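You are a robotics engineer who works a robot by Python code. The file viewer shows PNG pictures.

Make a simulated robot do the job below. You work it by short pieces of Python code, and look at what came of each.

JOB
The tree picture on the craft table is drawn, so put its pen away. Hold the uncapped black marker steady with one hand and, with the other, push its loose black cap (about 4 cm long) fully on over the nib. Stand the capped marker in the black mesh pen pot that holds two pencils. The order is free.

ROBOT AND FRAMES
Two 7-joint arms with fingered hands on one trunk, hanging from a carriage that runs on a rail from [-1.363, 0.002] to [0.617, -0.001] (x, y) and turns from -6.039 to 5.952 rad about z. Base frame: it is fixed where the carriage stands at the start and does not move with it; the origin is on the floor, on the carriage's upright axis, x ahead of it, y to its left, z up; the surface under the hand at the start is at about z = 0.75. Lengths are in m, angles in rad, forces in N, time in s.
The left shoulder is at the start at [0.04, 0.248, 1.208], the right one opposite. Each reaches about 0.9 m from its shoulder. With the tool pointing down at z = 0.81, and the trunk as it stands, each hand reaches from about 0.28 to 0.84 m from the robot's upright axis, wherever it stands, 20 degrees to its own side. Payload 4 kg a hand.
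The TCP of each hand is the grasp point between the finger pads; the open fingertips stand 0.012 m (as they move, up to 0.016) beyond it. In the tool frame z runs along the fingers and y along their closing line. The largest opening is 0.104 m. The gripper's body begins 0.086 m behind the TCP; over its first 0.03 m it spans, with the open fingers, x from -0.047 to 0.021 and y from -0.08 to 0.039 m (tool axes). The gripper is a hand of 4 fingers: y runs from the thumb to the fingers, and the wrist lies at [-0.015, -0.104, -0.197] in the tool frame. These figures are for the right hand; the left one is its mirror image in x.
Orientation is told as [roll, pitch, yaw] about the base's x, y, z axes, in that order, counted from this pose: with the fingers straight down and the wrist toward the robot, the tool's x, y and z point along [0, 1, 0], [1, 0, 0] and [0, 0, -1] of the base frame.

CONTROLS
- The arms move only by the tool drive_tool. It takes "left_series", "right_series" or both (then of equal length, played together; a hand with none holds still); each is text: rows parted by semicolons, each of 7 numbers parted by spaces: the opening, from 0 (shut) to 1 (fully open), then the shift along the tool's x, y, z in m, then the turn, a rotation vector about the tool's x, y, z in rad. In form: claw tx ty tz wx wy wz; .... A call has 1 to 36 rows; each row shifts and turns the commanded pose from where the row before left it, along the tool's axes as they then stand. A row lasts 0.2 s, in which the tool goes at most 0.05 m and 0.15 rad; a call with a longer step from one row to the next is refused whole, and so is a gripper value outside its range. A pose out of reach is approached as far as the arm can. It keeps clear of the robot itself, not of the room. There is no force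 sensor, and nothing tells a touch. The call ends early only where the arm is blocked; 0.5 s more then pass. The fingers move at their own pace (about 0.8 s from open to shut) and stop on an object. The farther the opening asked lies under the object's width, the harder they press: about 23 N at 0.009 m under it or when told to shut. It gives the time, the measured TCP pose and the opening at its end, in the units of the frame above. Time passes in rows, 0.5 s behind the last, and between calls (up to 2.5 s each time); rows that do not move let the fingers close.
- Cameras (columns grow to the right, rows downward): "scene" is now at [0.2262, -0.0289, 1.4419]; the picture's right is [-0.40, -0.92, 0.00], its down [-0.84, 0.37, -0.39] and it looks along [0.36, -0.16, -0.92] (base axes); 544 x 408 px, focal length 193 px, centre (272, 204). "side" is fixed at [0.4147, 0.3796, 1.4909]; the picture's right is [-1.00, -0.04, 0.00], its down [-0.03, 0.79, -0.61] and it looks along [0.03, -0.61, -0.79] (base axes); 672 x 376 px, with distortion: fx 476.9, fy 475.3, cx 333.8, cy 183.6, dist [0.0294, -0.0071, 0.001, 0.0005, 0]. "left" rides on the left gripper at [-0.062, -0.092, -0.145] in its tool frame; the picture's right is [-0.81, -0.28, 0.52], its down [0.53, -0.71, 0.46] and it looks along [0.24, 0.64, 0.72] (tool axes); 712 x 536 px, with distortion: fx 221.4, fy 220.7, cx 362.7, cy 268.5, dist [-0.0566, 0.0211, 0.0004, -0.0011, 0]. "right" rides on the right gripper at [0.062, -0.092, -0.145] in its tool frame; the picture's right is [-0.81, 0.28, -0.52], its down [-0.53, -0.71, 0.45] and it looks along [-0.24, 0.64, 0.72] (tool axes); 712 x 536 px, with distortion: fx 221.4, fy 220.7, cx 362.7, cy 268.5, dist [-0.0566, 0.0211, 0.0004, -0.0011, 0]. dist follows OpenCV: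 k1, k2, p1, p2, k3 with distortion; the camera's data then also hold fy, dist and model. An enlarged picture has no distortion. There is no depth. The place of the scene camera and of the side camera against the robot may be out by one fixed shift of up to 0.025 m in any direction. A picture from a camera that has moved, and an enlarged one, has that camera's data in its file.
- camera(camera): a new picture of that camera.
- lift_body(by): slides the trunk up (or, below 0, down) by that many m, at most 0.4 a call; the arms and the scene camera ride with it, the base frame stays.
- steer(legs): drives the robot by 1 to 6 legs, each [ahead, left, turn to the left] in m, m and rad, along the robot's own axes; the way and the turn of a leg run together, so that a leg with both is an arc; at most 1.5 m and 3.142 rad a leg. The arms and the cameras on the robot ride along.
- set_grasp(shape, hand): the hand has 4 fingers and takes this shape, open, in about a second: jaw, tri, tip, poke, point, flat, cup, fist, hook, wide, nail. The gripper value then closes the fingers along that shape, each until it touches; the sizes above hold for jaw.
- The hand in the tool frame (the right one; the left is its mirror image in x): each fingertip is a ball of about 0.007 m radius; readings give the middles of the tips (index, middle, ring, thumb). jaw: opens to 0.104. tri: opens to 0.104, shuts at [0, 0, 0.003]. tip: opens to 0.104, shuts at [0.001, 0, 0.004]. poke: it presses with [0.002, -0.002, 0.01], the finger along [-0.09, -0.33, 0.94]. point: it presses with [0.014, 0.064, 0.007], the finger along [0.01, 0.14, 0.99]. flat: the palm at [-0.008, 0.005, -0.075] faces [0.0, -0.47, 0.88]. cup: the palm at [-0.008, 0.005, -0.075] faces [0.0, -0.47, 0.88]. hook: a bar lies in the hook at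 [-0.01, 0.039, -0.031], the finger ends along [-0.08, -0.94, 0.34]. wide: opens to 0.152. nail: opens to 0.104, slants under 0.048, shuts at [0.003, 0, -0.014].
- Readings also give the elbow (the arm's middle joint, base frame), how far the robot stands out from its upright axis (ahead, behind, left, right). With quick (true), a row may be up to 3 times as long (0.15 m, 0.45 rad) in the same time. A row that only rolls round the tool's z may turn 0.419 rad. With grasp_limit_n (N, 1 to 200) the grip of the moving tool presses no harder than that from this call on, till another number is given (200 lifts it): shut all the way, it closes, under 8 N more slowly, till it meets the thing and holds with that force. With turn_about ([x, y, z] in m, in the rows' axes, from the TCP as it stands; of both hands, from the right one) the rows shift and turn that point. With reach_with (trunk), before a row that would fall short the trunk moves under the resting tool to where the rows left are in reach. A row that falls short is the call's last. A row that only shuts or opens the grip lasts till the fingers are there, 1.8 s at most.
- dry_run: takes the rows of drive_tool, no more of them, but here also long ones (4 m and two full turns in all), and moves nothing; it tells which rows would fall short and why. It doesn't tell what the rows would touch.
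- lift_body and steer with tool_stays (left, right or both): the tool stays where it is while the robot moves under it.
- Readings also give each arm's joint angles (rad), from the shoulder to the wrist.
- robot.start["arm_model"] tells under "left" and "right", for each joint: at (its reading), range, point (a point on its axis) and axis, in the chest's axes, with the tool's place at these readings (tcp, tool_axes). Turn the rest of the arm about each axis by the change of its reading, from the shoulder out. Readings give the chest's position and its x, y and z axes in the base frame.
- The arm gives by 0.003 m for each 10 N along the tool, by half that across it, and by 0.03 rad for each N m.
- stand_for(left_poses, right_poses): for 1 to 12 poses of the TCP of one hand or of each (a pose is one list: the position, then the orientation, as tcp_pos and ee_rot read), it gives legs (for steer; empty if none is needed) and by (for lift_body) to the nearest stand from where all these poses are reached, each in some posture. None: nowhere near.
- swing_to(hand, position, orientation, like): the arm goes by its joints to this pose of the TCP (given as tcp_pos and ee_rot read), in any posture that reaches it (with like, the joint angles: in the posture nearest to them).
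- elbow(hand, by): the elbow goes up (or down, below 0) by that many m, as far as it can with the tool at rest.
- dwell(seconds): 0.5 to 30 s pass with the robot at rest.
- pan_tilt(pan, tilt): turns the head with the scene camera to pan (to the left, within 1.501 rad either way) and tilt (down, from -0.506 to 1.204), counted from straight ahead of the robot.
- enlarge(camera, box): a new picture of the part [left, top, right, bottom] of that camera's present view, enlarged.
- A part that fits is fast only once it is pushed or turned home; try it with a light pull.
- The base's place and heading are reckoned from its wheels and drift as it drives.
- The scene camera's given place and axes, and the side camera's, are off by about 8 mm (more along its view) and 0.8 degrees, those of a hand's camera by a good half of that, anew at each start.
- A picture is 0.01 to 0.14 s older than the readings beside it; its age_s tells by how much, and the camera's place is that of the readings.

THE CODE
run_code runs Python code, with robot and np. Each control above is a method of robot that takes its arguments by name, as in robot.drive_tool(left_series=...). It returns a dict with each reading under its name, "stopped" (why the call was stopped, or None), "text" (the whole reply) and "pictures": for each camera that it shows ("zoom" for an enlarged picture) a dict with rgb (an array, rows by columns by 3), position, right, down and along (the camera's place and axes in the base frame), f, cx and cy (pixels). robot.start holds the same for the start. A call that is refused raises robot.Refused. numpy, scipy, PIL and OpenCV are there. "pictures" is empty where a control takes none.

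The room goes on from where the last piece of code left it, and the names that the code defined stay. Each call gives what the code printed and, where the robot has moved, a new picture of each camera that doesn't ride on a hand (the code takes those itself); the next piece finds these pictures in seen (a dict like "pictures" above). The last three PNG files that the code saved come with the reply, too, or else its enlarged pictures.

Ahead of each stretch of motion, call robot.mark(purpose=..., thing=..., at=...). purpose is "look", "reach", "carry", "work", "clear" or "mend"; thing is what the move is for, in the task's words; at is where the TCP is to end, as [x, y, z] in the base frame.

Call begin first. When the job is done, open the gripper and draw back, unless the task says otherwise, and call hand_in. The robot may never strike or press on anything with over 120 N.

Request:
begin()

```text
The code runs in /workdir/runs/start0.
clock: 0.0
left_tcp_pos: [0.4417, 0.1279, 1.0022]
left_ee_rot: [0.0, 0.001, 0.001]
left_opening: 0.1038
left_shape: jaw
left_fingertips: [[-0.0069, 0.0581, 0.003], [0.0115, 0.0583, 0.0042], [0.0273, 0.0601, -0.0001], [0.0004, -0.0593, 0.0021]]
left_joint angles: [0.25, -0.15, -0.312, 2.36, -0.278, -2.004, 0.119]
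left_elbow: [0.1502, 0.1888, 0.9075]
right_tcp_pos: [0.4866, -0.2257, 1.003]
right_ee_rot: [0.001, 0.0, 0.002]
right_opening: 0.1034
right_shape: jaw
right_fingertips: [[0.0059, 0.0582, 0.0028], [-0.0109, 0.0592, 0.0041], [-0.0278, 0.0593, -0.0002], [0.0001, -0.0586, 0.0017]]
right_joint angles: [0.524, 0.773, -0.415, 2.269, 0.634, -1.728, 0.745]
right_elbow: [0.1856, -0.4699, 1.0123]
trunk travel left (down, up): [-0.33, 0.433]
robot x, y, heading: [0.0006, -0.0011, -0.002]
stands out: [0.563, 0.094, 0.312, 0.546]
chest position: [-0.0003, -0.0005, 1.2076]
chest axes: [[1.0, 0.0, 0.0], [0.0, 1.0, 0.0], [0.0, 0.0, 1.0]]
head pan, tilt: [-0.412, 1.168]
at 0 s; pictures: scene, side
```

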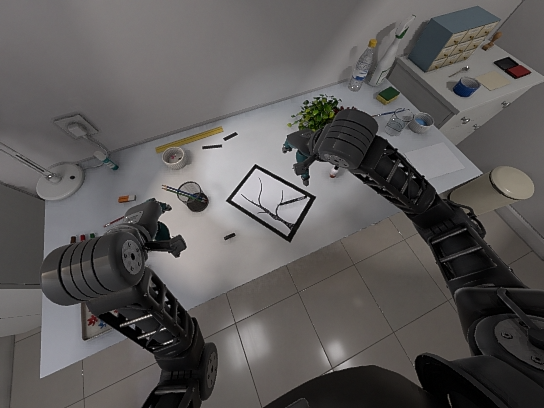

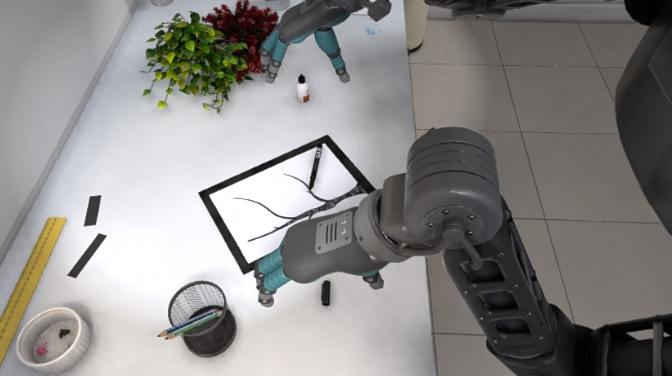

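```python
print(robot.start.keys())
for k,v in robot.start.items():
    if k not in('pictures','text'): print(k,v)
for c,p in robot.start['pictures'].items():
    print(c,{k:v for k,v in p.items() if k!='rgb'})
from PIL import Image
def sv(p,n):
    Image.fromarray(p['rgb']).save(n)
def meta(p): return {k:v for k,v in p.items() if k!='rgb'}
z1=robot.enlarge(camera='side',box=[270,120,370,220])['pictures']['zoom']
z2=robot.enlarge(camera='side',box=[276,255,376,330])['pictures']['zoom']
z3=robot.enlarge(camera='scene',box=[160,150,330,270])['pictures']['zoom']
for i,z in enumerate([z1,z2,z3]): sv(z,f'z{i}.png'); print(meta(z),z['rgb'].shape)
```

```text
dict_keys(['stopped', 'text', 'clock', 'left_tcp_pos', 'left_ee_rot', 'left_opening', 'left_shape', 'left_fingertips', 'left_joint angles', 'left_elbow', 'right_tcp_pos', 'right_ee_rot', 'right_opening', 'right_shape', 'right_fingertips', 'right_joint angles', 'right_elbow', 'trunk travel left (down, up)', 'robot x, y, heading', 'stands out', 'chest position', 'chest axes', 'head pan, tilt', 'pictures', 'arm_model'])
stopped None
clock 0.0
left_tcp_pos [0.4417, 0.1279, 1.0022]
left_ee_rot [0.0, 0.001, 0.001]
left_opening 0.1038
left_shape jaw
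left_fingertips [[-0.0069, 0.0581, 0.003], [0.0115, 0.0583, 0.0042], [0.0273, 0.0601, -0.0001], [0.0004, -0.0593, 0.0021]]
left_joint angles [0.25, -0.15, -0.312, 2.36, -0.278, -2.004, 0.119]
left_elbow [0.1502, 0.1888, 0.9075]
right_tcp_pos [0.4866, -0.2257, 1.003]
right_ee_rot [0.001, 0.0, 0.002]
right_opening 0.1034
right_shape jaw
right_fingertips [[0.0059, 0.0582, 0.0028], [-0.0109, 0.0592, 0.0041], [-0.0278, 0.0593, -0.0002], [0.0001, -0.0586, 0.0017]]
right_joint angles [0.524, 0.773, -0.415, 2.269, 0.634, -1.728, 0.745]
right_elbow [0.1856, -0.4699, 1.0123]
trunk travel left (down, up) [-0.33, 0.433]
robot x, y, heading [0.0006, -0.0011, -0.002]
stands out [0.563, 0.094, 0.312, 0.546]
chest position [-0.0003, -0.0005, 1.2076]
chest axes [[1.0, 0.0, 0.0], [0.0, 1.0, 0.0], [0.0, 0.0, 1.0]]
head pan, tilt [-0.412, 1.168]
arm_model {'left': {'at': [0.25028, -0.14975, -0.31189, 2.35986, -0.27803, -2.00311, 0.11903], 'range': [[-1.15192, 2.96706], [-0.40143, 2.56563], [-2.56563, 2.56563], [0.03491, 2.51327], [-2.86234, 2.86234], [-2.00713, 2.00713], [-3.00197, 3.00197]], 'point': [[0.04, 0.1765, 0.0], [0.04, 0.2483, 0.0], [0.0638, 0.2338, -0.0932], [0.1475, 0.1905, -0.3022], [0.2253, 0.1685, -0.2182], [0.3371, 0.1428, -0.0085], [0.3702, 0.1428, -0.0524]], 'axis': [[0.0, -1.0, 0.0], [0.9688, 0.0, 0.2477], [-0.2449, 0.1492, 0.958], [-0.3324, -0.9411, 0.0615], [-0.4678, 0.1079, -0.8772], [-0.0948, -0.9929, -0.0715], [-0.6018, -0.0001, 0.7987]], 'slides': [False, False, False, False, False, False, False], 'tcp': [0.4416, 0.1278, -0.2058], 'tool_axes': [[0.0, 1.0, 0.0001], [1.0, 0.0, 0.0], [0.0, 0.0001, -1.0]]}, 'right': {'at': [0.5229, 0.77231, -0.41591, 2.26893, 0.63303, -1.72875, 0.74595], 'range': [[-1.15192, 2.96706], [-0.40143, 2.56563], [-2.56563, 2.56563], [0.03491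, 2.51327], [-2.86234, 2.86234], [-2.00713, 2.00713], [-3.00197, 3.00197]], 'point': [[0.04, -0.1765, 0.0], [0.04, -0.2483, 0.0], [0.0748, -0.3162, -0.0604], [0.1848, -0.4658, -0.1948], [0.2662, -0.4011, -0.142], [0.3822, -0.2409, -0.0078], [0.4152, -0.2409, -0.0517]], 'axis': [[0.0, -1.0, 0.0], [-0.8663, 0.0, -0.4995], [0.3577, -0.6978, -0.6205], [0.0312, -0.6552, 0.7548], [0.4851, 0.6702, 0.5617], [0.5421, -0.7345, 0.4082], [0.6013, -0.0002, -0.799]], 'slides': [False, False, False, False, False, False, False], 'tcp': [0.4865, -0.226, -0.2051], 'tool_axes': [[0.0001, 1.0, -0.0002], [1.0, -0.0001, -0.0006], [-0.0006, -0.0002, -1.0]]}}
scene {'position': array([ 0.2262, -0.0289,  1.4419]), 'right': array([-0.3996, -0.9167,  0.    ]), 'down': array([-0.8432,  0.3675, -0.3922]), 'along': array([ 0.3596, -0.1567, -0.9199]), 'f': 192.7, 'cx': 272.0, 'cy': 204.0, 'age_s': 0.052}
right {'position': array([ 0.3942, -0.1631,  1.1463]), 'right': array([ 0.2746, -0.8102,  0.5178]), 'down': array([-0.7139, -0.5325, -0.4547]), 'along': array([ 0.6441, -0.2448, -0.7247]), 'f': 221.4, 'cx': 362.7, 'cy': 268.5, 'fy': 220.7, 'dist': array([-0.0566,  0.0211,  0.0004, -0.0011,  0.    ]), 'model': 'radial', 'age_s': 0.033}
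left {'position': array([0.3497, 0.0669, 1.1466]), 'right': array([-0.2748, -0.8097, -0.5187]), 'down': array([-0.7137,  0.5332, -0.4542]), 'along': array([ 0.6442,  0.2453, -0.7244]), 'f': 221.4, 'cx': 362.7, 'cy': 268.5, 'fy': 220.7, 'dist': array([-0.0566,  0.0211,  0.0004, -0.0011,  0.    ]), 'model': 'radial', 'age_s': 0.025}
side {'position': array([0.4147, 0.3796, 1.4909]), 'right': array([-0.9991, -0.0423,  0.    ]), 'down': array([-0.0336,  0.7927, -0.6087]), 'along': array([ 0.0257, -0.6081, -0.7934]), 'f': 476.9, 'cx': 333.8, 'cy': 183.6, 'fy': 475.3, 'dist': array([ 0.0294, -0.0071,  0.001 ,  0.0005,  0.    ]), 'model': 'radial', 'age_s': 0.059}
{'position': array([0.4147, 0.3796, 1.4909]), 'right': array([-0.9991, -0.0423,  0.    ]), 'down': array([-0.0336,  0.7927, -0.6087]), 'along': array([ 0.0257, -0.6081, -0.7934]), 'f': 1794.3, 'cx': 387.7, 'cy': 240.1, 'age_s': 0.059} (378, 672, 3)
{'position': array([0.4147, 0.3796, 1.4909]), 'right': array([-0.9991, -0.0423,  0.    ]), 'down': array([-0.0336,  0.7927, -0.6087]), 'along': array([ 0.0257, -0.6081, -0.7934]), 'f': 2405.5, 'cx': 375.1, 'cy': -360.8, 'age_s': 0.059} (378, 672, 3)
{'position': array([ 0.2262, -0.0289,  1.4419]), 'right': array([-0.3996, -0.9167,  0.    ]), 'down': array([-0.8432,  0.3675, -0.3922]), 'along': array([ 0.3596, -0.1567, -0.9199]), 'f': 616.7, 'cx': 358.4, 'cy': 184.8, 'age_s': 0.052} (408, 544, 3)
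at 0 s; pictures: z0.png, z1.png, z2.png
```

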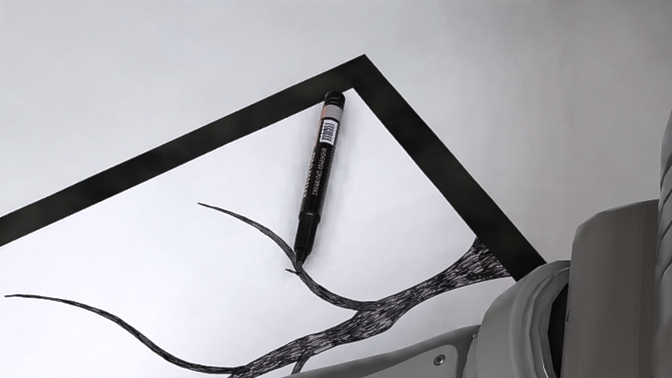

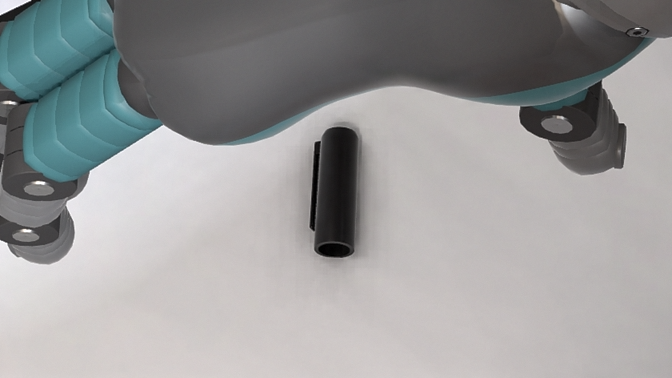

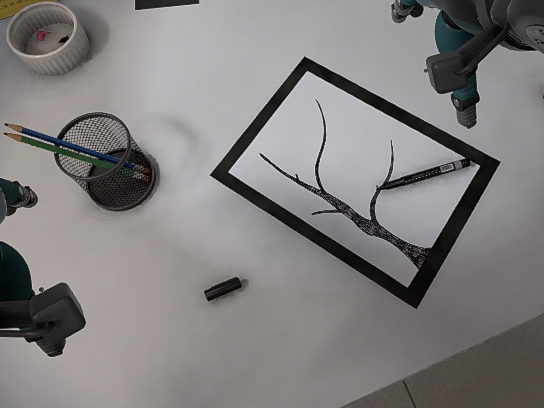

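```python
L=robot.camera(camera='left')['pictures']['left'];R=robot.camera(camera='right')['pictures']['right']
sv(L,'l.png');sv(R,'r.png')
z=robot.enlarge(camera='side',box=[285,135,345,205])['pictures']['zoom'];sv(z,'z.png');zs=z;print(meta(z))
```

```text
{'position': array([0.4147, 0.3796, 1.4909]), 'right': array([-0.9991, -0.0423,  0.    ]), 'down': array([-0.0336,  0.7927, -0.6087]), 'along': array([ 0.0257, -0.6081, -0.7934]), 'f': 2562.1, 'cx': 436.9, 'cy': 262.1, 'age_s': 0.059}
at 0 s; pictures: l.png, r.png, z.png
```

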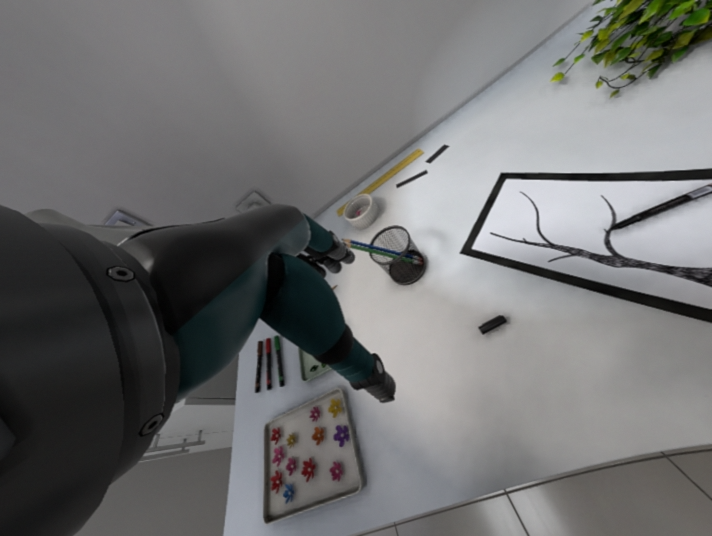

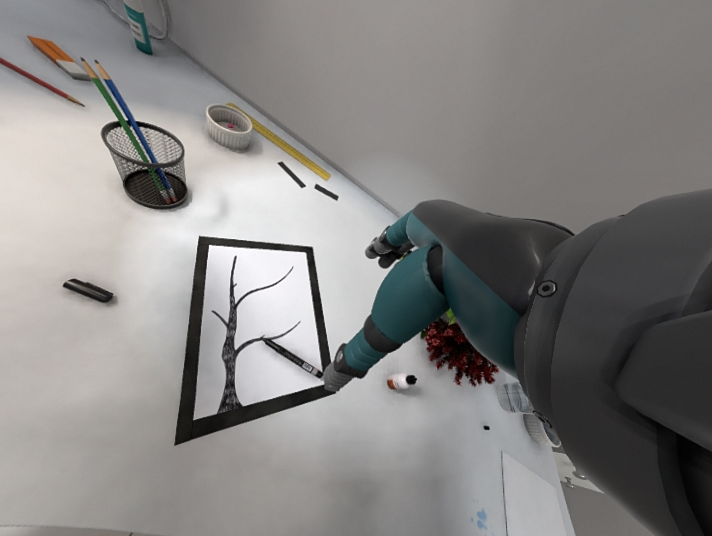

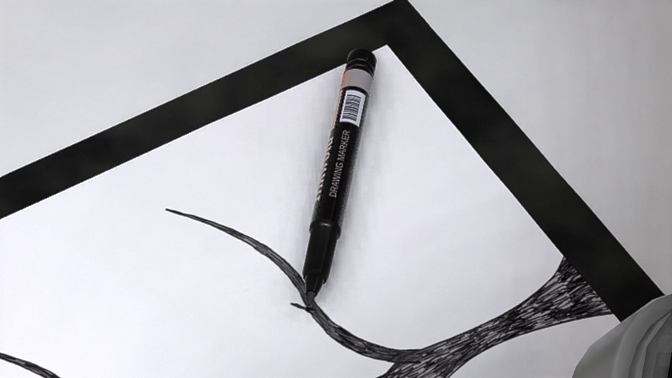

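```python
za=robot.enlarge(camera='right',box=[240,310,360,400])['pictures']['zoom'];sv(za,'a.png');print(meta(za),za['rgb'].shape)
zb=robot.enlarge(camera='right',box=[40,250,160,340])['pictures']['zoom'];sv(zb,'b.png');print(meta(zb))
zc=robot.enlarge(camera='left',box=[435,280,555,370])['pictures']['zoom'];sv(zc,'c.png');print(meta(zc))
```

```text
{'position': array([ 0.3942, -0.1631,  1.1463]), 'right': array([ 0.2746, -0.8102,  0.5178]), 'down': array([-0.7139, -0.5325, -0.4547]), 'along': array([ 0.6441, -0.2448, -0.7247]), 'f': 1271.8, 'cx': 725.3, 'cy': -239.7, 'age_s': 0.033} (539, 712, 3)
{'position': array([ 0.3942, -0.1631,  1.1463]), 'right': array([ 0.2746, -0.8102,  0.5178]), 'down': array([-0.7139, -0.5325, -0.4547]), 'along': array([ 0.6441, -0.2448, -0.7247]), 'f': 1275.7, 'cx': 1904.4, 'cy': 111.7, 'age_s': 0.033}
{'position': array([0.3497, 0.0669, 1.1466]), 'right': array([-0.2748, -0.8097, -0.5187]), 'down': array([-0.7137,  0.5332, -0.4542]), 'along': array([ 0.6442,  0.2453, -0.7244]), 'f': 1239.6, 'cx': -408.0, 'cy': -59.3, 'age_s': 0.025}
at 0 s; pictures: a.png, b.png, c.png
```

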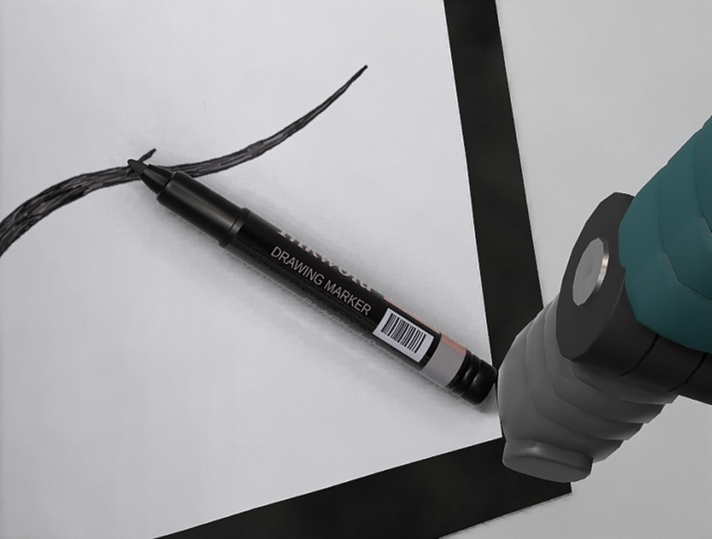

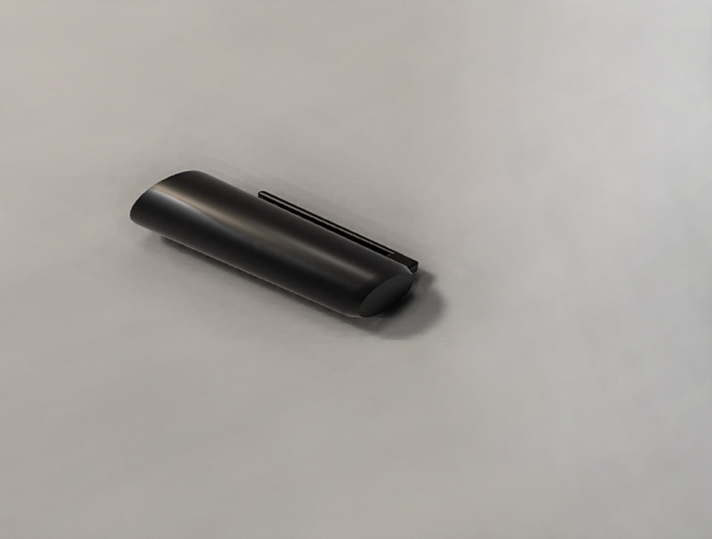

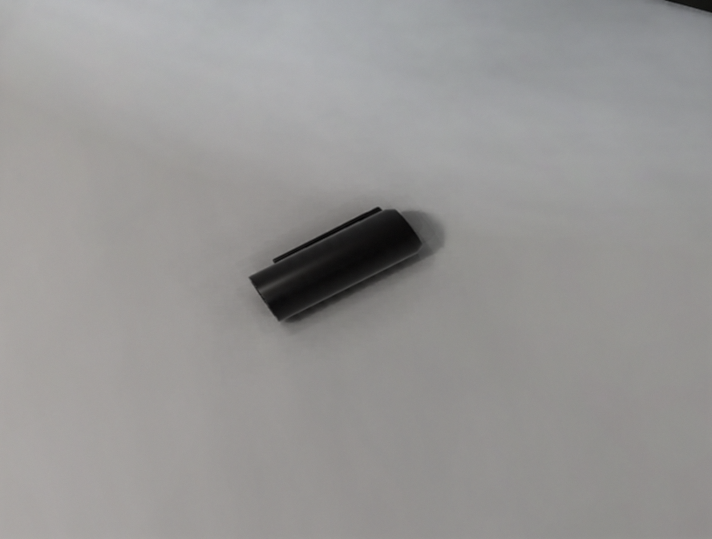

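```python
import cv2
from scipy.spatial.transform import Rotation as Rot
np.set_printoptions(precision=4,suppress=True,linewidth=160)
def ray(p,u,v):
    fy=p.get('fy',p['f'])
    if 'dist' in p:
        K=np.array([[p['f'],0,p['cx']],[0,fy,p['cy']],[0,0,1]])
        x,y=cv2.undistortPointsIter(np.array([[[u,v]]],float),K,np.array(p['dist'],float),None,None,(3,100,1e-9))[0,0]
    else: x,y=(u-p['cx'])/p['f'],(v-p['cy'])/fy
    d=x*p['right']+y*p['down']+p['along']
    return np.array(p['position']),d/np.linalg.norm(d)
def proj(p,X):
    d=np.array(X)-p['position'];x,y=d@p['right']/(d@p['along']),d@p['down']/(d@p['along'])
    if 'dist' in p:
        k1,k2,p1,p2,k3=p['dist'];r=x*x+y*y;s=1+k1*r+k2*r*r+k3*r**3
        x,y=x*s+2*p1*x*y+p2*(r+2*x*x),y*s+p1*(r+2*y*y)+2*p2*x*y
    return np.array([p['f']*x+p['cx'],p.get('fy',p['f'])*y+p['cy']])
def onz(p,u,v,z):
    o,d=ray(p,u,v);return o+d*(z-o[2])/d[2]
def tri(*obs):
    A=np.zeros((3,3));b=np.zeros(3);rs=[ray(*o) for o in obs]
    for o,d in rs:
        M=np.eye(3)-np.outer(d,d);A+=M;b+=M@o
    X=np.linalg.solve(A,b)
    return X,np.array([np.linalg.norm(np.cross(X-o,d)) for o,d in rs])
print('cap closed',tri((zb,387,295),(zc,408,228)))
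print('cap open',tri((zb,160,196),(zc,264,299)))
for z in (0.757,):
  print('nib',onz(za,128,161,z),onz(zs,309,305,z),onz(z3,379,188,z))
  print('tail',onz(za,486,386,z),onz(zs,362,57,z),onz(z3,470,162,z))
  print('capclosed',onz(zb,387,295,z),onz(zc,408,228,z),onz(z2,342,135,z),onz(z3,240,282,z))
  print('capopen',onz(zb,160,196,z),onz(zc,264,299,z),onz(z2,334,249,z),onz(z3,206,296,z))
S=robot.start['pictures']
print('corner',tri((R,199,236),(L,461,253)),tri((R,199,236),(L,461,253),(z3,210,175)))
print('corner',tri((R,312,246),(L,500,172)),tri((R,312,246),(L,500,172),(z3,305,57),(S['side'],198,192)))
print('nib',tri((za,128,161),(L,611,229)))
zd=robot.enlarge(camera='left',box=[590,160,710,250])['pictures']['zoom'];sv(zd,'a.png')
ze=robot.enlarge(camera='right',box=[50,50,250,220])['pictures']['zoom'];sv(ze,'b.png')
zf=robot.enlarge(camera='side',box=[140,270,260,370])['pictures']['zoom'];sv(zf,'c.png')
```

```text
cap closed (array([0.4508, 0.013 , 0.7594]), array([0.0026, 0.0026]))
cap open (array([0.45  , 0.0539, 0.7616]), array([0.0024, 0.0024]))
nib [ 0.4959 -0.1743  0.757 ] [ 0.4832 -0.1617  0.757 ] [ 0.4802 -0.1666  0.757 ]
tail [ 0.484 -0.295  0.757] [ 0.4715 -0.281   0.757 ] [ 0.4671 -0.2832  0.757 ]
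capclosed [0.4537 0.0148 0.757 ] [0.4488 0.0123 0.757 ] [0.4407 0.0249 0.757 ] [0.4379 0.025  0.757 ]
capopen [0.4531 0.0572 0.757 ] [0.4487 0.0534 0.757 ] [0.4412 0.0649 0.757 ] [0.438  0.0652 0.757 ]
corner (array([0.5917, 0.0016, 0.7599]), array([0.0027, 0.0027])) (array([0.5878, 0.0063, 0.7576]), array([0.0082, 0.0053, 0.0125]))
corner (array([ 0.7089, -0.1653,  0.7611]), array([0.0011, 0.0011])) (array([ 0.7003, -0.159 ,  0.7597]), array([0.0105, 0.0073, 0.0103, 0.008 ]))
nib (array([ 0.4894, -0.1743,  0.7718]), array([0.0025, 0.0025]))
at 0 s; pictures: a.png, b.png, c.png
```

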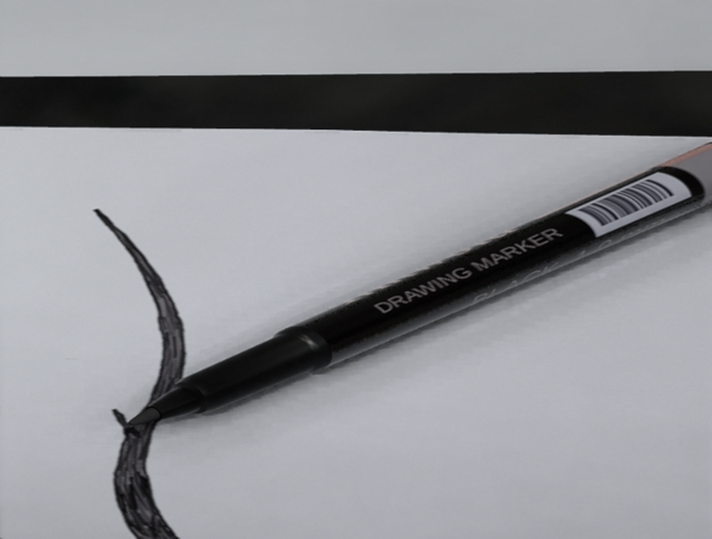

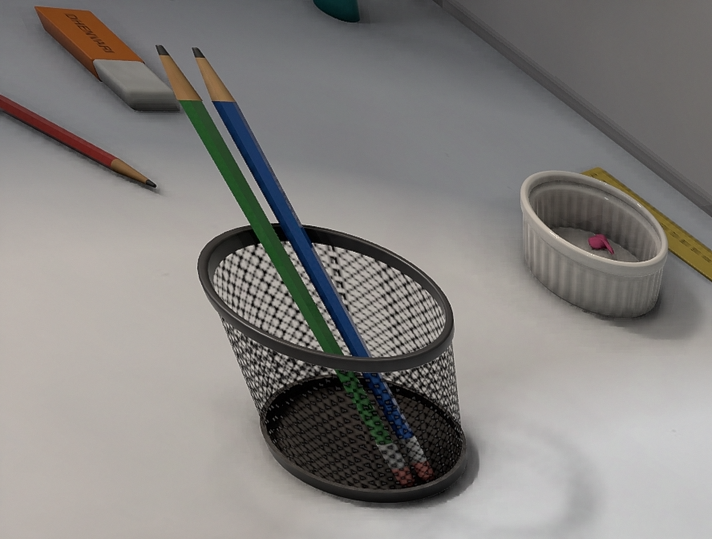

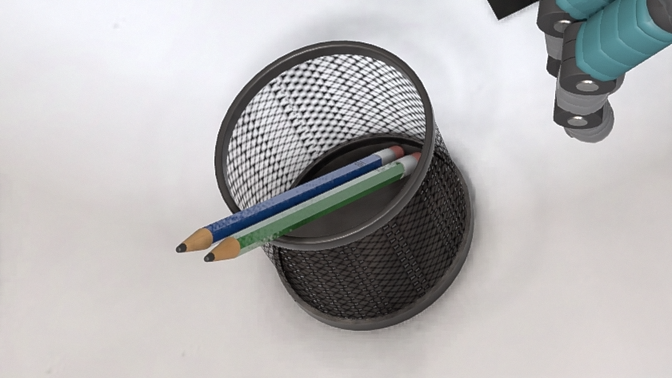

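```python
from scipy.optimize import least_squares
print(meta(ze));print(meta(zf))
def fitcirc(p,pts,z):
    P=np.array([onz(p,u,v,z) for u,v in pts])[:,:2]
    r=least_squares(lambda q:np.linalg.norm(P-q[:2],axis=1)-q[2],[*P.mean(0),0.04]);return r.x,np.abs(r.fun).max()
rimE=[(198,268),(215,237),(270,223),(340,234),(410,265),(454,320),(440,357),(380,372),(300,359),(230,317)]
botE=[(260,425),(275,462),(330,493),(390,501),(440,490),(467,450)]
rimF=[(215,165),(235,100),(285,55),(345,41),(405,60),(435,115),(425,180),(375,232),(310,250),(245,225)]
botF=[(474,215),(455,275),(410,315),(355,330),(305,312),(277,275)]
print('bot',fitcirc(ze,botE,0.755),fitcirc(zf,botF,0.755))
for z in (0.82,0.83,0.84,0.85,0.86): print(z,fitcirc(ze,rimE,z),fitcirc(zf,rimF,z))
print('green tip',tri((ze,160,46),(zf,206,260)),'blue tip',tri((ze,196,48),(zf,178,250)))
print('green bot',tri((ze,405,480),(zf,415,160)),'blue bot',tri((ze,425,473),(zf,398,151)))
R0=np.array([[0,1,0],[1,0,0],[0,0,-1.]]).T
def Rm(rpy): return Rot.from_euler('xyz',rpy).as_matrix()@R0
def rpy(Rx): return Rot.from_matrix(Rx@R0.T).as_euler('xyz')
def pose(r,h): return np.array(r[h+'_tcp_pos']),Rm(r[h+'_ee_rot'])
def rows_from(p,Rx,way):
    out=[]
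    for g,q,Q in way:
        t=Rx.T@(np.array(q)-p);w=Rot.from_matrix(Rx.T@Q).as_rotvec()
        out.append([g,*t,*w]);p,Rx=np.array(q),Q
    return out
def txt(rows): return '; '.join(' '.join(f'{x:.5f}' for x in r) for r in rows)
st=robot.start
wl=[(0.3,[0.45,0.028,0.76],Rm([0,0,0])),(0.3,[0.45,0.028,0.85],Rm([0,0,0])),(0.3,[0.47,0.0,1.02],Rm([-np.pi/2,0,0])),(0.3,[0.47,0.0,0.96],Rm([-np.pi/2,0,0])),(0.3,[0.58,0.13,1.0],Rm([-np.pi/2,0,0.6])),(0.3,[0.58,0.13,0.87],Rm([-np.pi/2,0,0.6]))]
wr=[(0.3,[0.49,-0.24,0.76],Rm([0,0,-0.1])),(0.3,[0.49,-0.24,0.85],Rm([0,0,-0.1])),(0.3,[0.47,0.0,0.91],Rm([np.pi/2,0,0]))]
print(robot.dry_run(left_series=txt(rows_from(*pose(st,'left'),wl)))['text'])
print(robot.dry_run(right_series=txt(rows_from(*pose(st,'right'),wr)))['text'])
```

```text
{'position': array([ 0.3942, -0.1631,  1.1463]), 'right': array([ 0.2746, -0.8102,  0.5178]), 'down': array([-0.7139, -0.5325, -0.4547]), 'along': array([ 0.6441, -0.2448, -0.7247]), 'f': 668.4, 'cx': 1010.1, 'cy': 687.8, 'age_s': 0.033}
{'position': array([0.4147, 0.3796, 1.4909]), 'right': array([-0.9991, -0.0423,  0.    ]), 'down': array([-0.0336,  0.7927, -0.6087]), 'along': array([ 0.0257, -0.6081, -0.7934]), 'f': 1804.6, 'cx': 839.5, 'cy': -326.0, 'age_s': 0.059}
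bot (array([0.6342, 0.1075, 0.0419]), np.float64(0.00010071441500288103)) (array([0.6199, 0.114 , 0.0414]), np.float64(0.00039663968058616106))
0.82 (array([0.6557, 0.1306, 0.0469]), np.float64(0.0026434026212979744)) (array([0.6268, 0.1039, 0.0429]), np.float64(0.0009293424213141221))
0.83 (array([0.6477, 0.1216, 0.0454]), np.float64(0.002562391205870672)) (array([0.6236, 0.108 , 0.0423]), np.float64(0.0009154902463575573))
0.84 (array([0.6397, 0.1126, 0.044 ]), np.float64(0.0024813797894246703)) (array([0.6205, 0.1121, 0.0416]), np.float64(0.0009016380713100305))
0.85 (array([0.6317, 0.1036, 0.0426]), np.float64(0.0024003683729206873)) (array([0.6173, 0.1162, 0.041 ]), np.float64(0.0008877858962651614))
0.86 (array([0.6237, 0.0946, 0.0411]), np.float64(0.002319356956592772)) (array([0.6141, 0.1203, 0.0403]), np.float64(0.0008739337213926612))
green tip (array([0.6412, 0.175 , 0.8981]), array([0.0078, 0.0078])) blue tip (array([0.6513, 0.172 , 0.8985]), array([0.0079, 0.0079]))
green bot (array([0.6156, 0.0807, 0.755 ]), array([0.0075, 0.0075])) blue bot (array([0.6239, 0.0773, 0.7569]), array([0.0084, 0.0084]))
every row is in reach
left fingertips at the last pose, as now bent (base frame): [[0.63, 0.16, 0.876], [0.631, 0.16, 0.859], [0.63, 0.164, 0.842], [0.532, 0.095, 0.87]]
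every row is in reach
right fingertips at the last pose, as now bent (base frame): [[0.528, 0.003, 0.915], [0.529, 0.003, 0.898], [0.529, -0.001, 0.881], [0.411, 0.002, 0.909]]
at 0 s; pictures: scene, side
```

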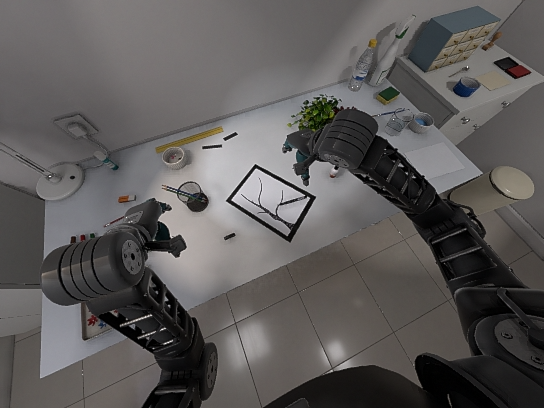

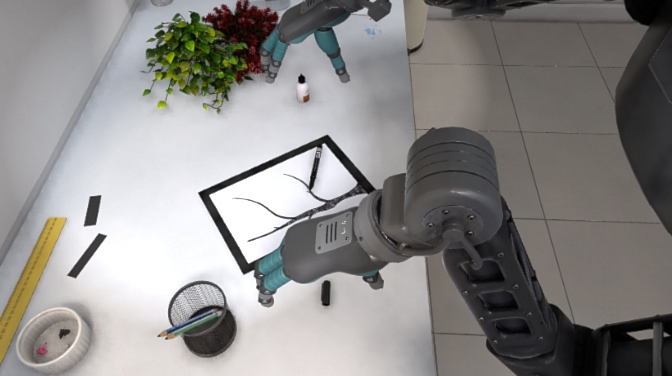

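```python
def zoom(c,box,n=None):
    p=robot.enlarge(camera=c,box=[int(round(b)) for b in box])['pictures']['zoom']
    if n: sv(p,n)
    return p
def cam(c,n=None):
    p=robot.camera(camera=c)['pictures'][c]
    if n: sv(p,n)
    return p
V0={'r1':zoom('right',[180,220,340,340]),'r2':zoom('right',[165,335,325,455]),'l1':zoom('left',[450,160,650,310]),'s1':zoom('side',[190,125,385,280]),'c1':zoom('scene',[215,155,335,245])}
def show(r,hs=('left','right')):
    print('t',r['clock'],'stopped',r['stopped'])
    for h in hs: print(h,r[h+'_tcp_pos'],r[h+'_ee_rot'],'open',r[h+'_opening'],'\n  tips',r[h+'_fingertips'],'\n  q',r[h+'_joint angles'],'elbow',r[h+'_elbow'])
    print('chest',r['chest position'])
robot.mark(purpose='reach',thing='black marker and its cap',at=[0.488,-0.238,0.76])
r=robot.set_grasp(shape='nail',hand='right')
r=robot.set_grasp(shape='nail',hand='left')
show(r);print(r['text'])
```

```text
t 1.8 stopped None
left [0.4416, 0.1279, 1.0022] [0.0, 0.001, 0.001] open 0.0981 
  tips [[0.001, 0.0587, 0.0017], [0.0095, -0.0024, -0.043], [0.0258, -0.0078, -0.0507], [0.0004, -0.0593, 0.0021]] 
  q [0.25, -0.15, -0.312, 2.36, -0.278, -2.004, 0.119] elbow [0.1502, 0.1888, 0.9075]
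right [0.4866, -0.2257, 1.003] [0.001, 0.0, 0.002] open 0.1037 
  tips [[0.0009, 0.0586, 0.0016], [-0.0083, -0.0027, -0.0471], [-0.0251, -0.0067, -0.0549], [0.0002, -0.0596, 0.0008]] 
  q [0.524, 0.773, -0.415, 2.269, 0.634, -1.728, 0.745] elbow [0.1856, -0.4699, 1.0123]
chest [-0.0003, -0.0005, 1.2076]
clock: 1.8
left_tcp_pos: [0.4416, 0.1279, 1.0022]
left_ee_rot: [0.0, 0.001, 0.001]
left_opening: 0.0981
left_shape: nail
left_fingertips: [[0.001, 0.0587, 0.0017], [0.0095, -0.0024, -0.043], [0.0258, -0.0078, -0.0507], [0.0004, -0.0593, 0.0021]]
left_joint angles: [0.25, -0.15, -0.312, 2.36, -0.278, -2.004, 0.119]
left_elbow: [0.1502, 0.1888, 0.9075]
right_tcp_pos: [0.4866, -0.2257, 1.003]
right_ee_rot: [0.001, 0.0, 0.002]
right_opening: 0.1037
right_shape: nail
right_fingertips: [[0.0009, 0.0586, 0.0016], [-0.0083, -0.0027, -0.0471], [-0.0251, -0.0067, -0.0549], [0.0002, -0.0596, 0.0008]]
right_joint angles: [0.524, 0.773, -0.415, 2.269, 0.634, -1.728, 0.745]
right_elbow: [0.1856, -0.4699, 1.0123]
trunk travel left (down, up): [-0.33, 0.433]
robot x, y, heading: [0.0006, -0.0011, -0.002]
stands out: [0.554, 0.094, 0.312, 0.546]
chest position: [-0.0003, -0.0005, 1.2076]
chest axes: [[1.0, 0.0, 0.0], [0.0, 1.0, 0.0], [0.0, 0.0, 1.0]]
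head pan, tilt: [-0.412, 1.168]
at 2 s; pictures: scene, side, 019_zoom.png, 020_zoom.png, 021_zoom.png
```

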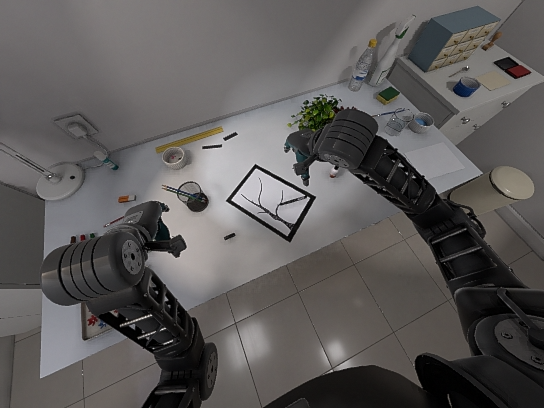

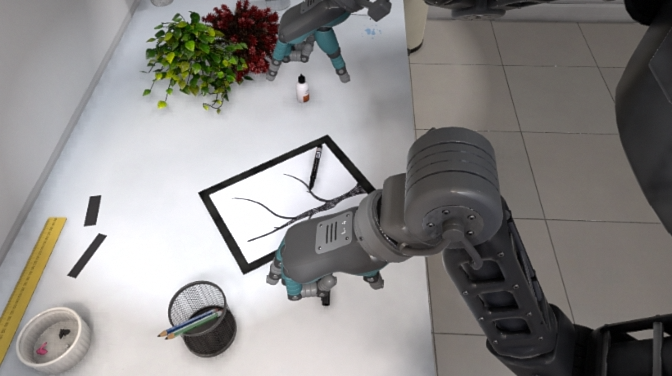

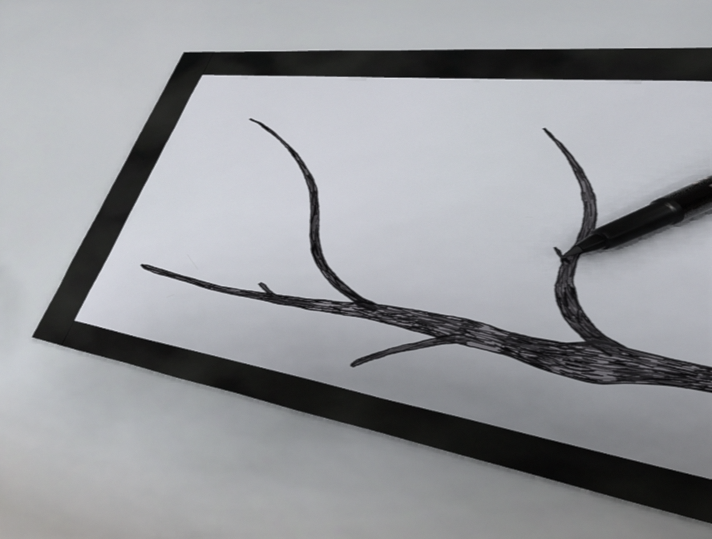

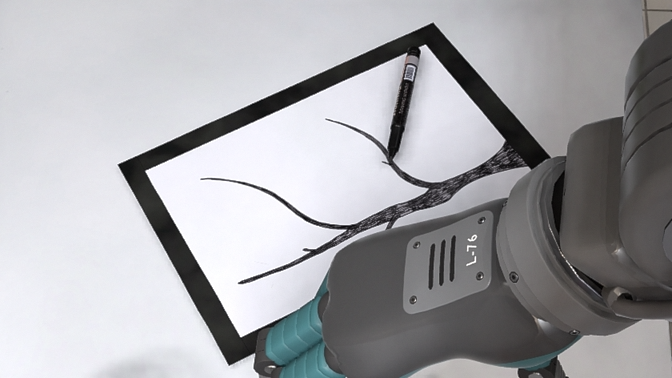

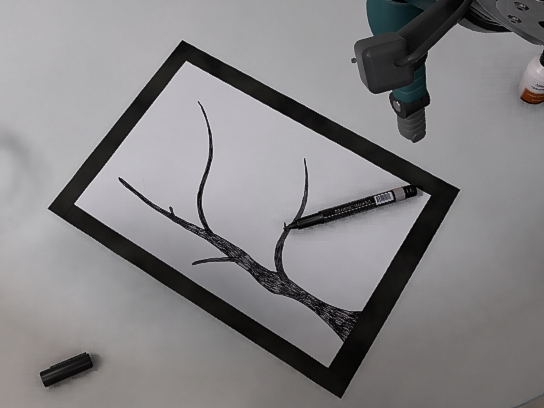

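```python
from scipy.spatial.transform import Slerp
CMD={h:pose(r,h) for h in('left','right')}
CMD['left']=(CMD['left'][0],Rm([0,0,0]));CMD['right']=(CMD['right'][0],Rm([0,0,0]))
G={'left':1.0,'right':1.0}
def seg(p0,Ra,p1,Rb,g0,g1,n,ease=True):
    sl=Slerp([0,1],Rot.from_matrix([Ra,Rb]));out=[]
    for i in range(1,n+1):
        s=i/n
        if ease: s=0.5*s+0.5*(3*s*s-2*s**3)
        out.append((g0+(g1-g0)*min(1,i/n*1.3),np.array(p0)+(np.array(p1)-p0)*s,sl(s).as_matrix()))
    return out
LOG=[]
def play(ways,**kw):
    global r
    args={h+'_series':txt(rows_from(*CMD[h],w)) for h,w in ways.items()}
    r=robot.drive_tool(**args,**kw)
    for h,w in ways.items(): CMD[h]=(np.array(w[-1][1]),w[-1][2]);G[h]=w[-1][0]
    LOG.append({k:v for k,v in r.items() if k!='pictures'})
    show(r,tuple(ways));
    if r['stopped']: print(r['text'])
    return r
def go(n,ease=True,**kw):
    ways={}
    for h in('left','right'):
        if h in kw:
            p,Q,g=kw.pop(h);ways[h]=seg(*CMD[h],p,Q,G[h],g,n,ease)
    return play(ways,**kw)
robot.mark(purpose='reach',thing='black marker and its cap',at=[0.489,-0.236,0.76])
go(8,left=([0.451,0.029,0.80],Rm([0,0,0]),0.25),right=([0.489,-0.236,0.80],Rm([0,0,-0.1]),0.22))
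print(r['pictures'].keys())
L1=cam('left','l.png');R1=cam('right','r.png')
```

```text
t 4.0 stopped None
left [0.4506, 0.028, 0.8003] [0.002, 0.001, 0.001] open 0.0309 
  tips [[-0.0023, 0.0205, -0.014], [0.0086, -0.0039, -0.0475], [0.0248, -0.0067, -0.0553], [-0.0022, -0.0245, -0.0155]] 
  q [0.199, 0.223, -0.785, 1.976, -0.166, -1.506, 0.806] elbow [0.125, 0.3005, 0.8935]
right [0.4892, -0.2364, 0.8008] [-0.004, 0.002, -0.1] open 0.0258 
  tips [[0.002, 0.0189, -0.0132], [-0.0083, -0.0027, -0.0471], [-0.0251, -0.0067, -0.0549], [0.0018, -0.0211, -0.016]] 
  q [0.178, 0.756, -0.56, 2.053, 0.26, -1.288, 0.862] elbow [0.1105, -0.4586, 0.9695]
chest [-0.0002, -0.0004, 1.2071]
dict_keys([])
at 4 s; pictures: scene, side, l.png, r.png
```

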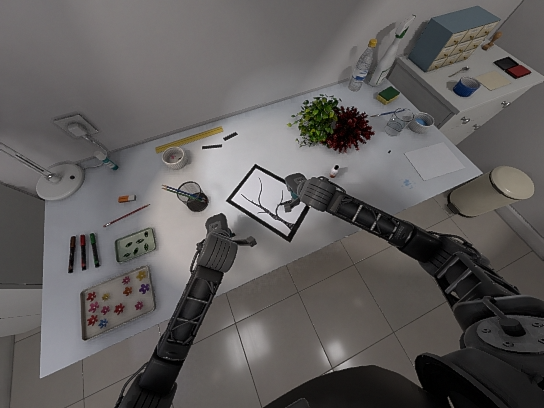

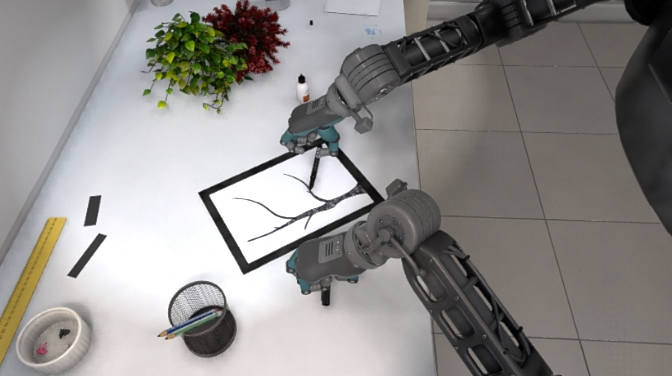

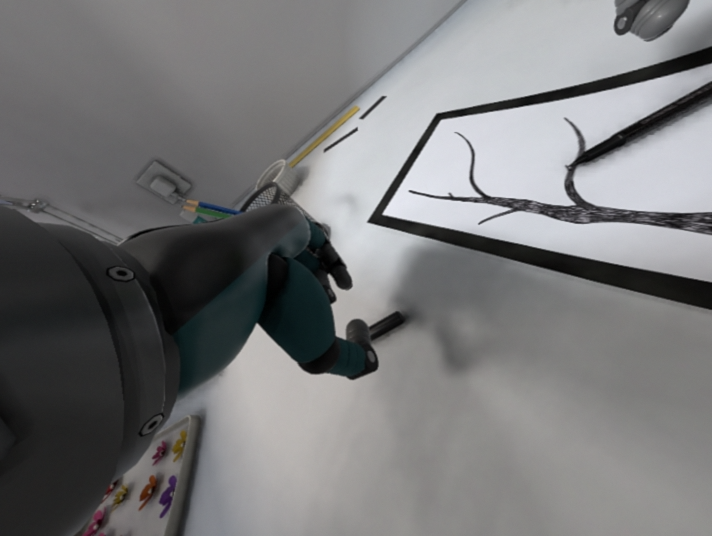

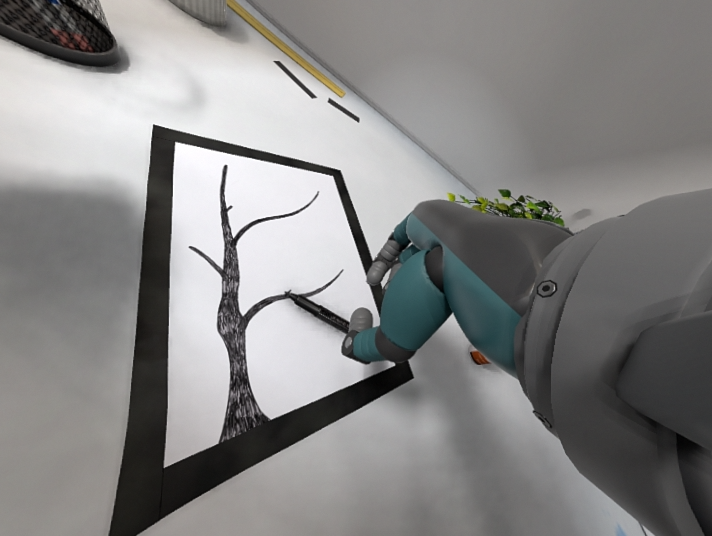

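```python
r1=robot.camera(camera='left');show(r1) if 'left_tcp_pos' in r1 else print(r1.keys())
V1={'lt':zoom('left',[300,250,440,390],'a.png'),'rt':zoom('right',[270,240,410,380],'b.png'),'r1':zoom('right',[140,110,380,310],'c.png'),'r2':zoom('right',[100,330,430,536]),'l1':zoom('left',[360,90,640,270]),'s1':zoom('side',[190,125,385,280])}
for k,v in V1.items(): print(k,meta(v))
```

```text
dict_keys(['stopped', 'text', 'taken', 'pictures'])
lt {'position': array([ 0.3597, -0.0326,  0.9432]), 'right': array([-0.2744, -0.8101, -0.5181]), 'down': array([-0.7138,  0.5327, -0.4548]), 'along': array([ 0.6445,  0.245 , -0.7244]), 'f': 833.2, 'cx': 327.0, 'cy': 70.4, 'age_s': 0.048}
rt {'position': array([ 0.4044, -0.1645,  0.9465]), 'right': array([ 0.1962, -0.8318,  0.5192]), 'down': array([-0.7646, -0.4613, -0.45  ]), 'along': array([ 0.6139, -0.3087, -0.7266]), 'f': 834.4, 'cx': 443.3, 'cy': 108.9, 'age_s': 0.023}
r1 {'position': array([ 0.4044, -0.1645,  0.9465]), 'right': array([ 0.1962, -0.8318,  0.5192]), 'down': array([-0.7646, -0.4613, -0.45  ]), 'along': array([ 0.6139, -0.3087, -0.7266]), 'f': 574.2, 'cx': 631.6, 'cy': 427.3, 'age_s': 0.023}
r2 {'position': array([ 0.4044, -0.1645,  0.9465]), 'right': array([ 0.1962, -0.8318,  0.5192]), 'down': array([-0.7646, -0.4613, -0.45  ]), 'along': array([ 0.6139, -0.3087, -0.7266]), 'f': 461.5, 'cx': 565.7, 'cy': -85.3, 'age_s': 0.023}
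l1 {'position': array([ 0.3597, -0.0326,  0.9432]), 'right': array([-0.2744, -0.8101, -0.5181]), 'down': array([-0.7138,  0.5327, -0.4548]), 'along': array([ 0.6445,  0.245 , -0.7244]), 'f': 541.0, 'cx': 6.6, 'cy': 495.2, 'age_s': 0.048}
s1 {'position': array([0.4147, 0.3796, 1.4909]), 'right': array([-0.9991, -0.0423,  0.    ]), 'down': array([-0.0336,  0.7927, -0.6087]), 'along': array([ 0.0257, -0.6081, -0.7934]), 'f': 1159.7, 'cx': 448.1, 'cy': 142.8, 'age_s': 0.083}
at 4 s; pictures: a.png, b.png, c.png
```

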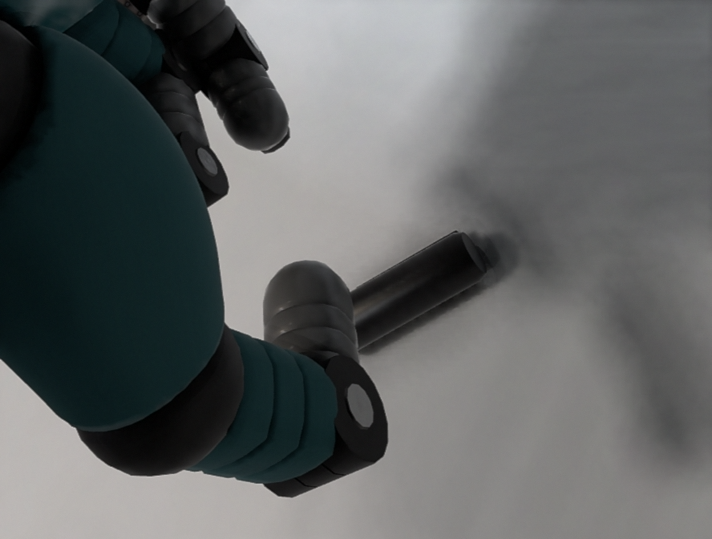

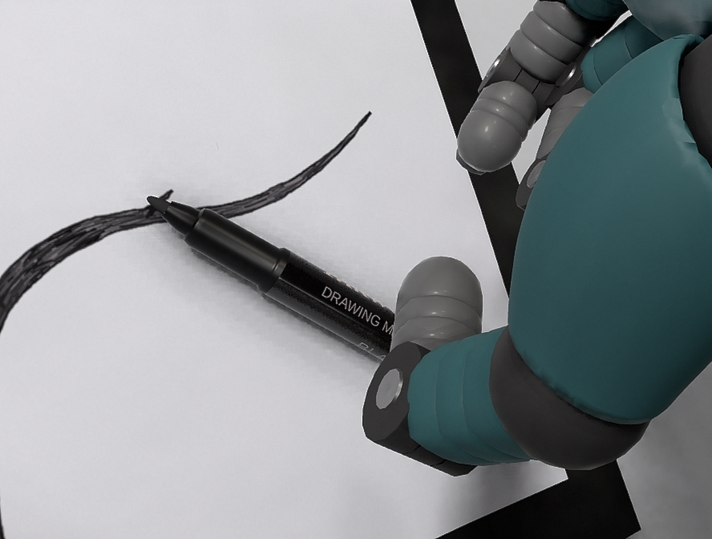

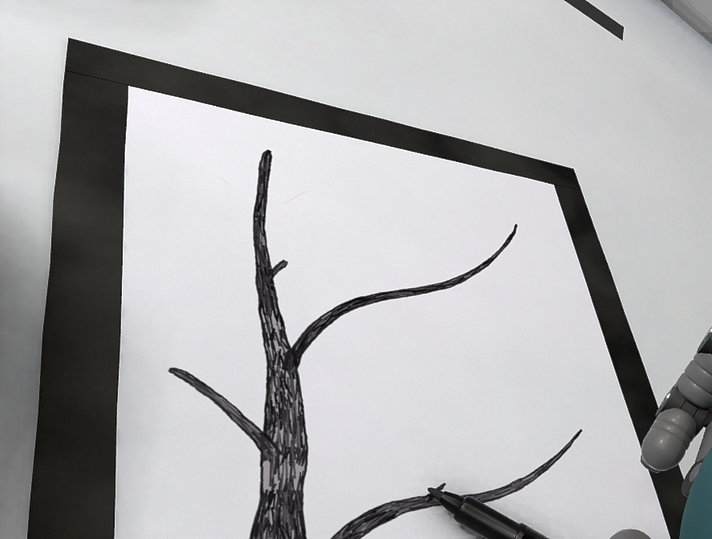

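```python
print(robot.dry_run(left_series='0.25 0 0 0 0 0 0',right_series='0.22 0 0 0 0 0 0')['text'])
def projN(p,X):
    d=X-p['position'];w=d@p['along'];x,y=d@p['right']/w,d@p['down']/w
    if 'dist' in p:
        k1,k2,p1,p2,k3=p['dist'];r_=x*x+y*y;s=1+k1*r_+k2*r_*r_+k3*r_**3
        x,y=x*s+2*p1*x*y+p2*(r_+2*x*x),y*s+p1*(r_+2*y*y)+2*p2*x*y
    return np.stack([p['f']*x+p['cx'],p.get('fy',p['f'])*y+p['cy']],-1)
X0,Y0,RES=0.72,0.03,0.0004
def ortho(p,z=0.753,n=(900,1000)):
    ii,jj=np.meshgrid(np.arange(n[0]),np.arange(n[1]),indexing='ij')
    X=np.stack([X0-ii*RES,Y0-jj*RES,np.full(ii.shape,z)],-1)
    uv=projN(p,X).astype(np.float32)
    return cv2.remap(p['rgb'],uv[...,0],uv[...,1],cv2.INTER_LINEAR,borderValue=(255,0,255))
views=[('right',V0['r1']),('right',V0['r2']),('left',V0['l1']),('side',V1['s1']),('scene',V0['c1']),('right',V1['r1']),('right',V1['r2']),('left',V1['l1'])]
O=[ortho(p) for c,p in views]
Image.fromarray(np.vstack([np.hstack([cv2.resize(o,None,fx=.4,fy=.4,interpolation=cv2.INTER_AREA) for o in O[k:k+4]]) for k in(0,4)])).save('o.png')
Image.fromarray(O[3]).save('o3.png')
```

```text
every row is in reach
left fingertips at the last pose, as now bent (base frame): [[0.472, 0.027, 0.814], [0.447, 0.038, 0.847], [0.444, 0.054, 0.855], [0.427, 0.027, 0.815]]
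right fingertips at the last pose, as now bent (base frame): [[0.508, -0.236, 0.813], [0.485, -0.245, 0.846], [0.479, -0.26, 0.854], [0.468, -0.232, 0.814]]
at 4 s; pictures: scene, side, o.png, o3.png
```

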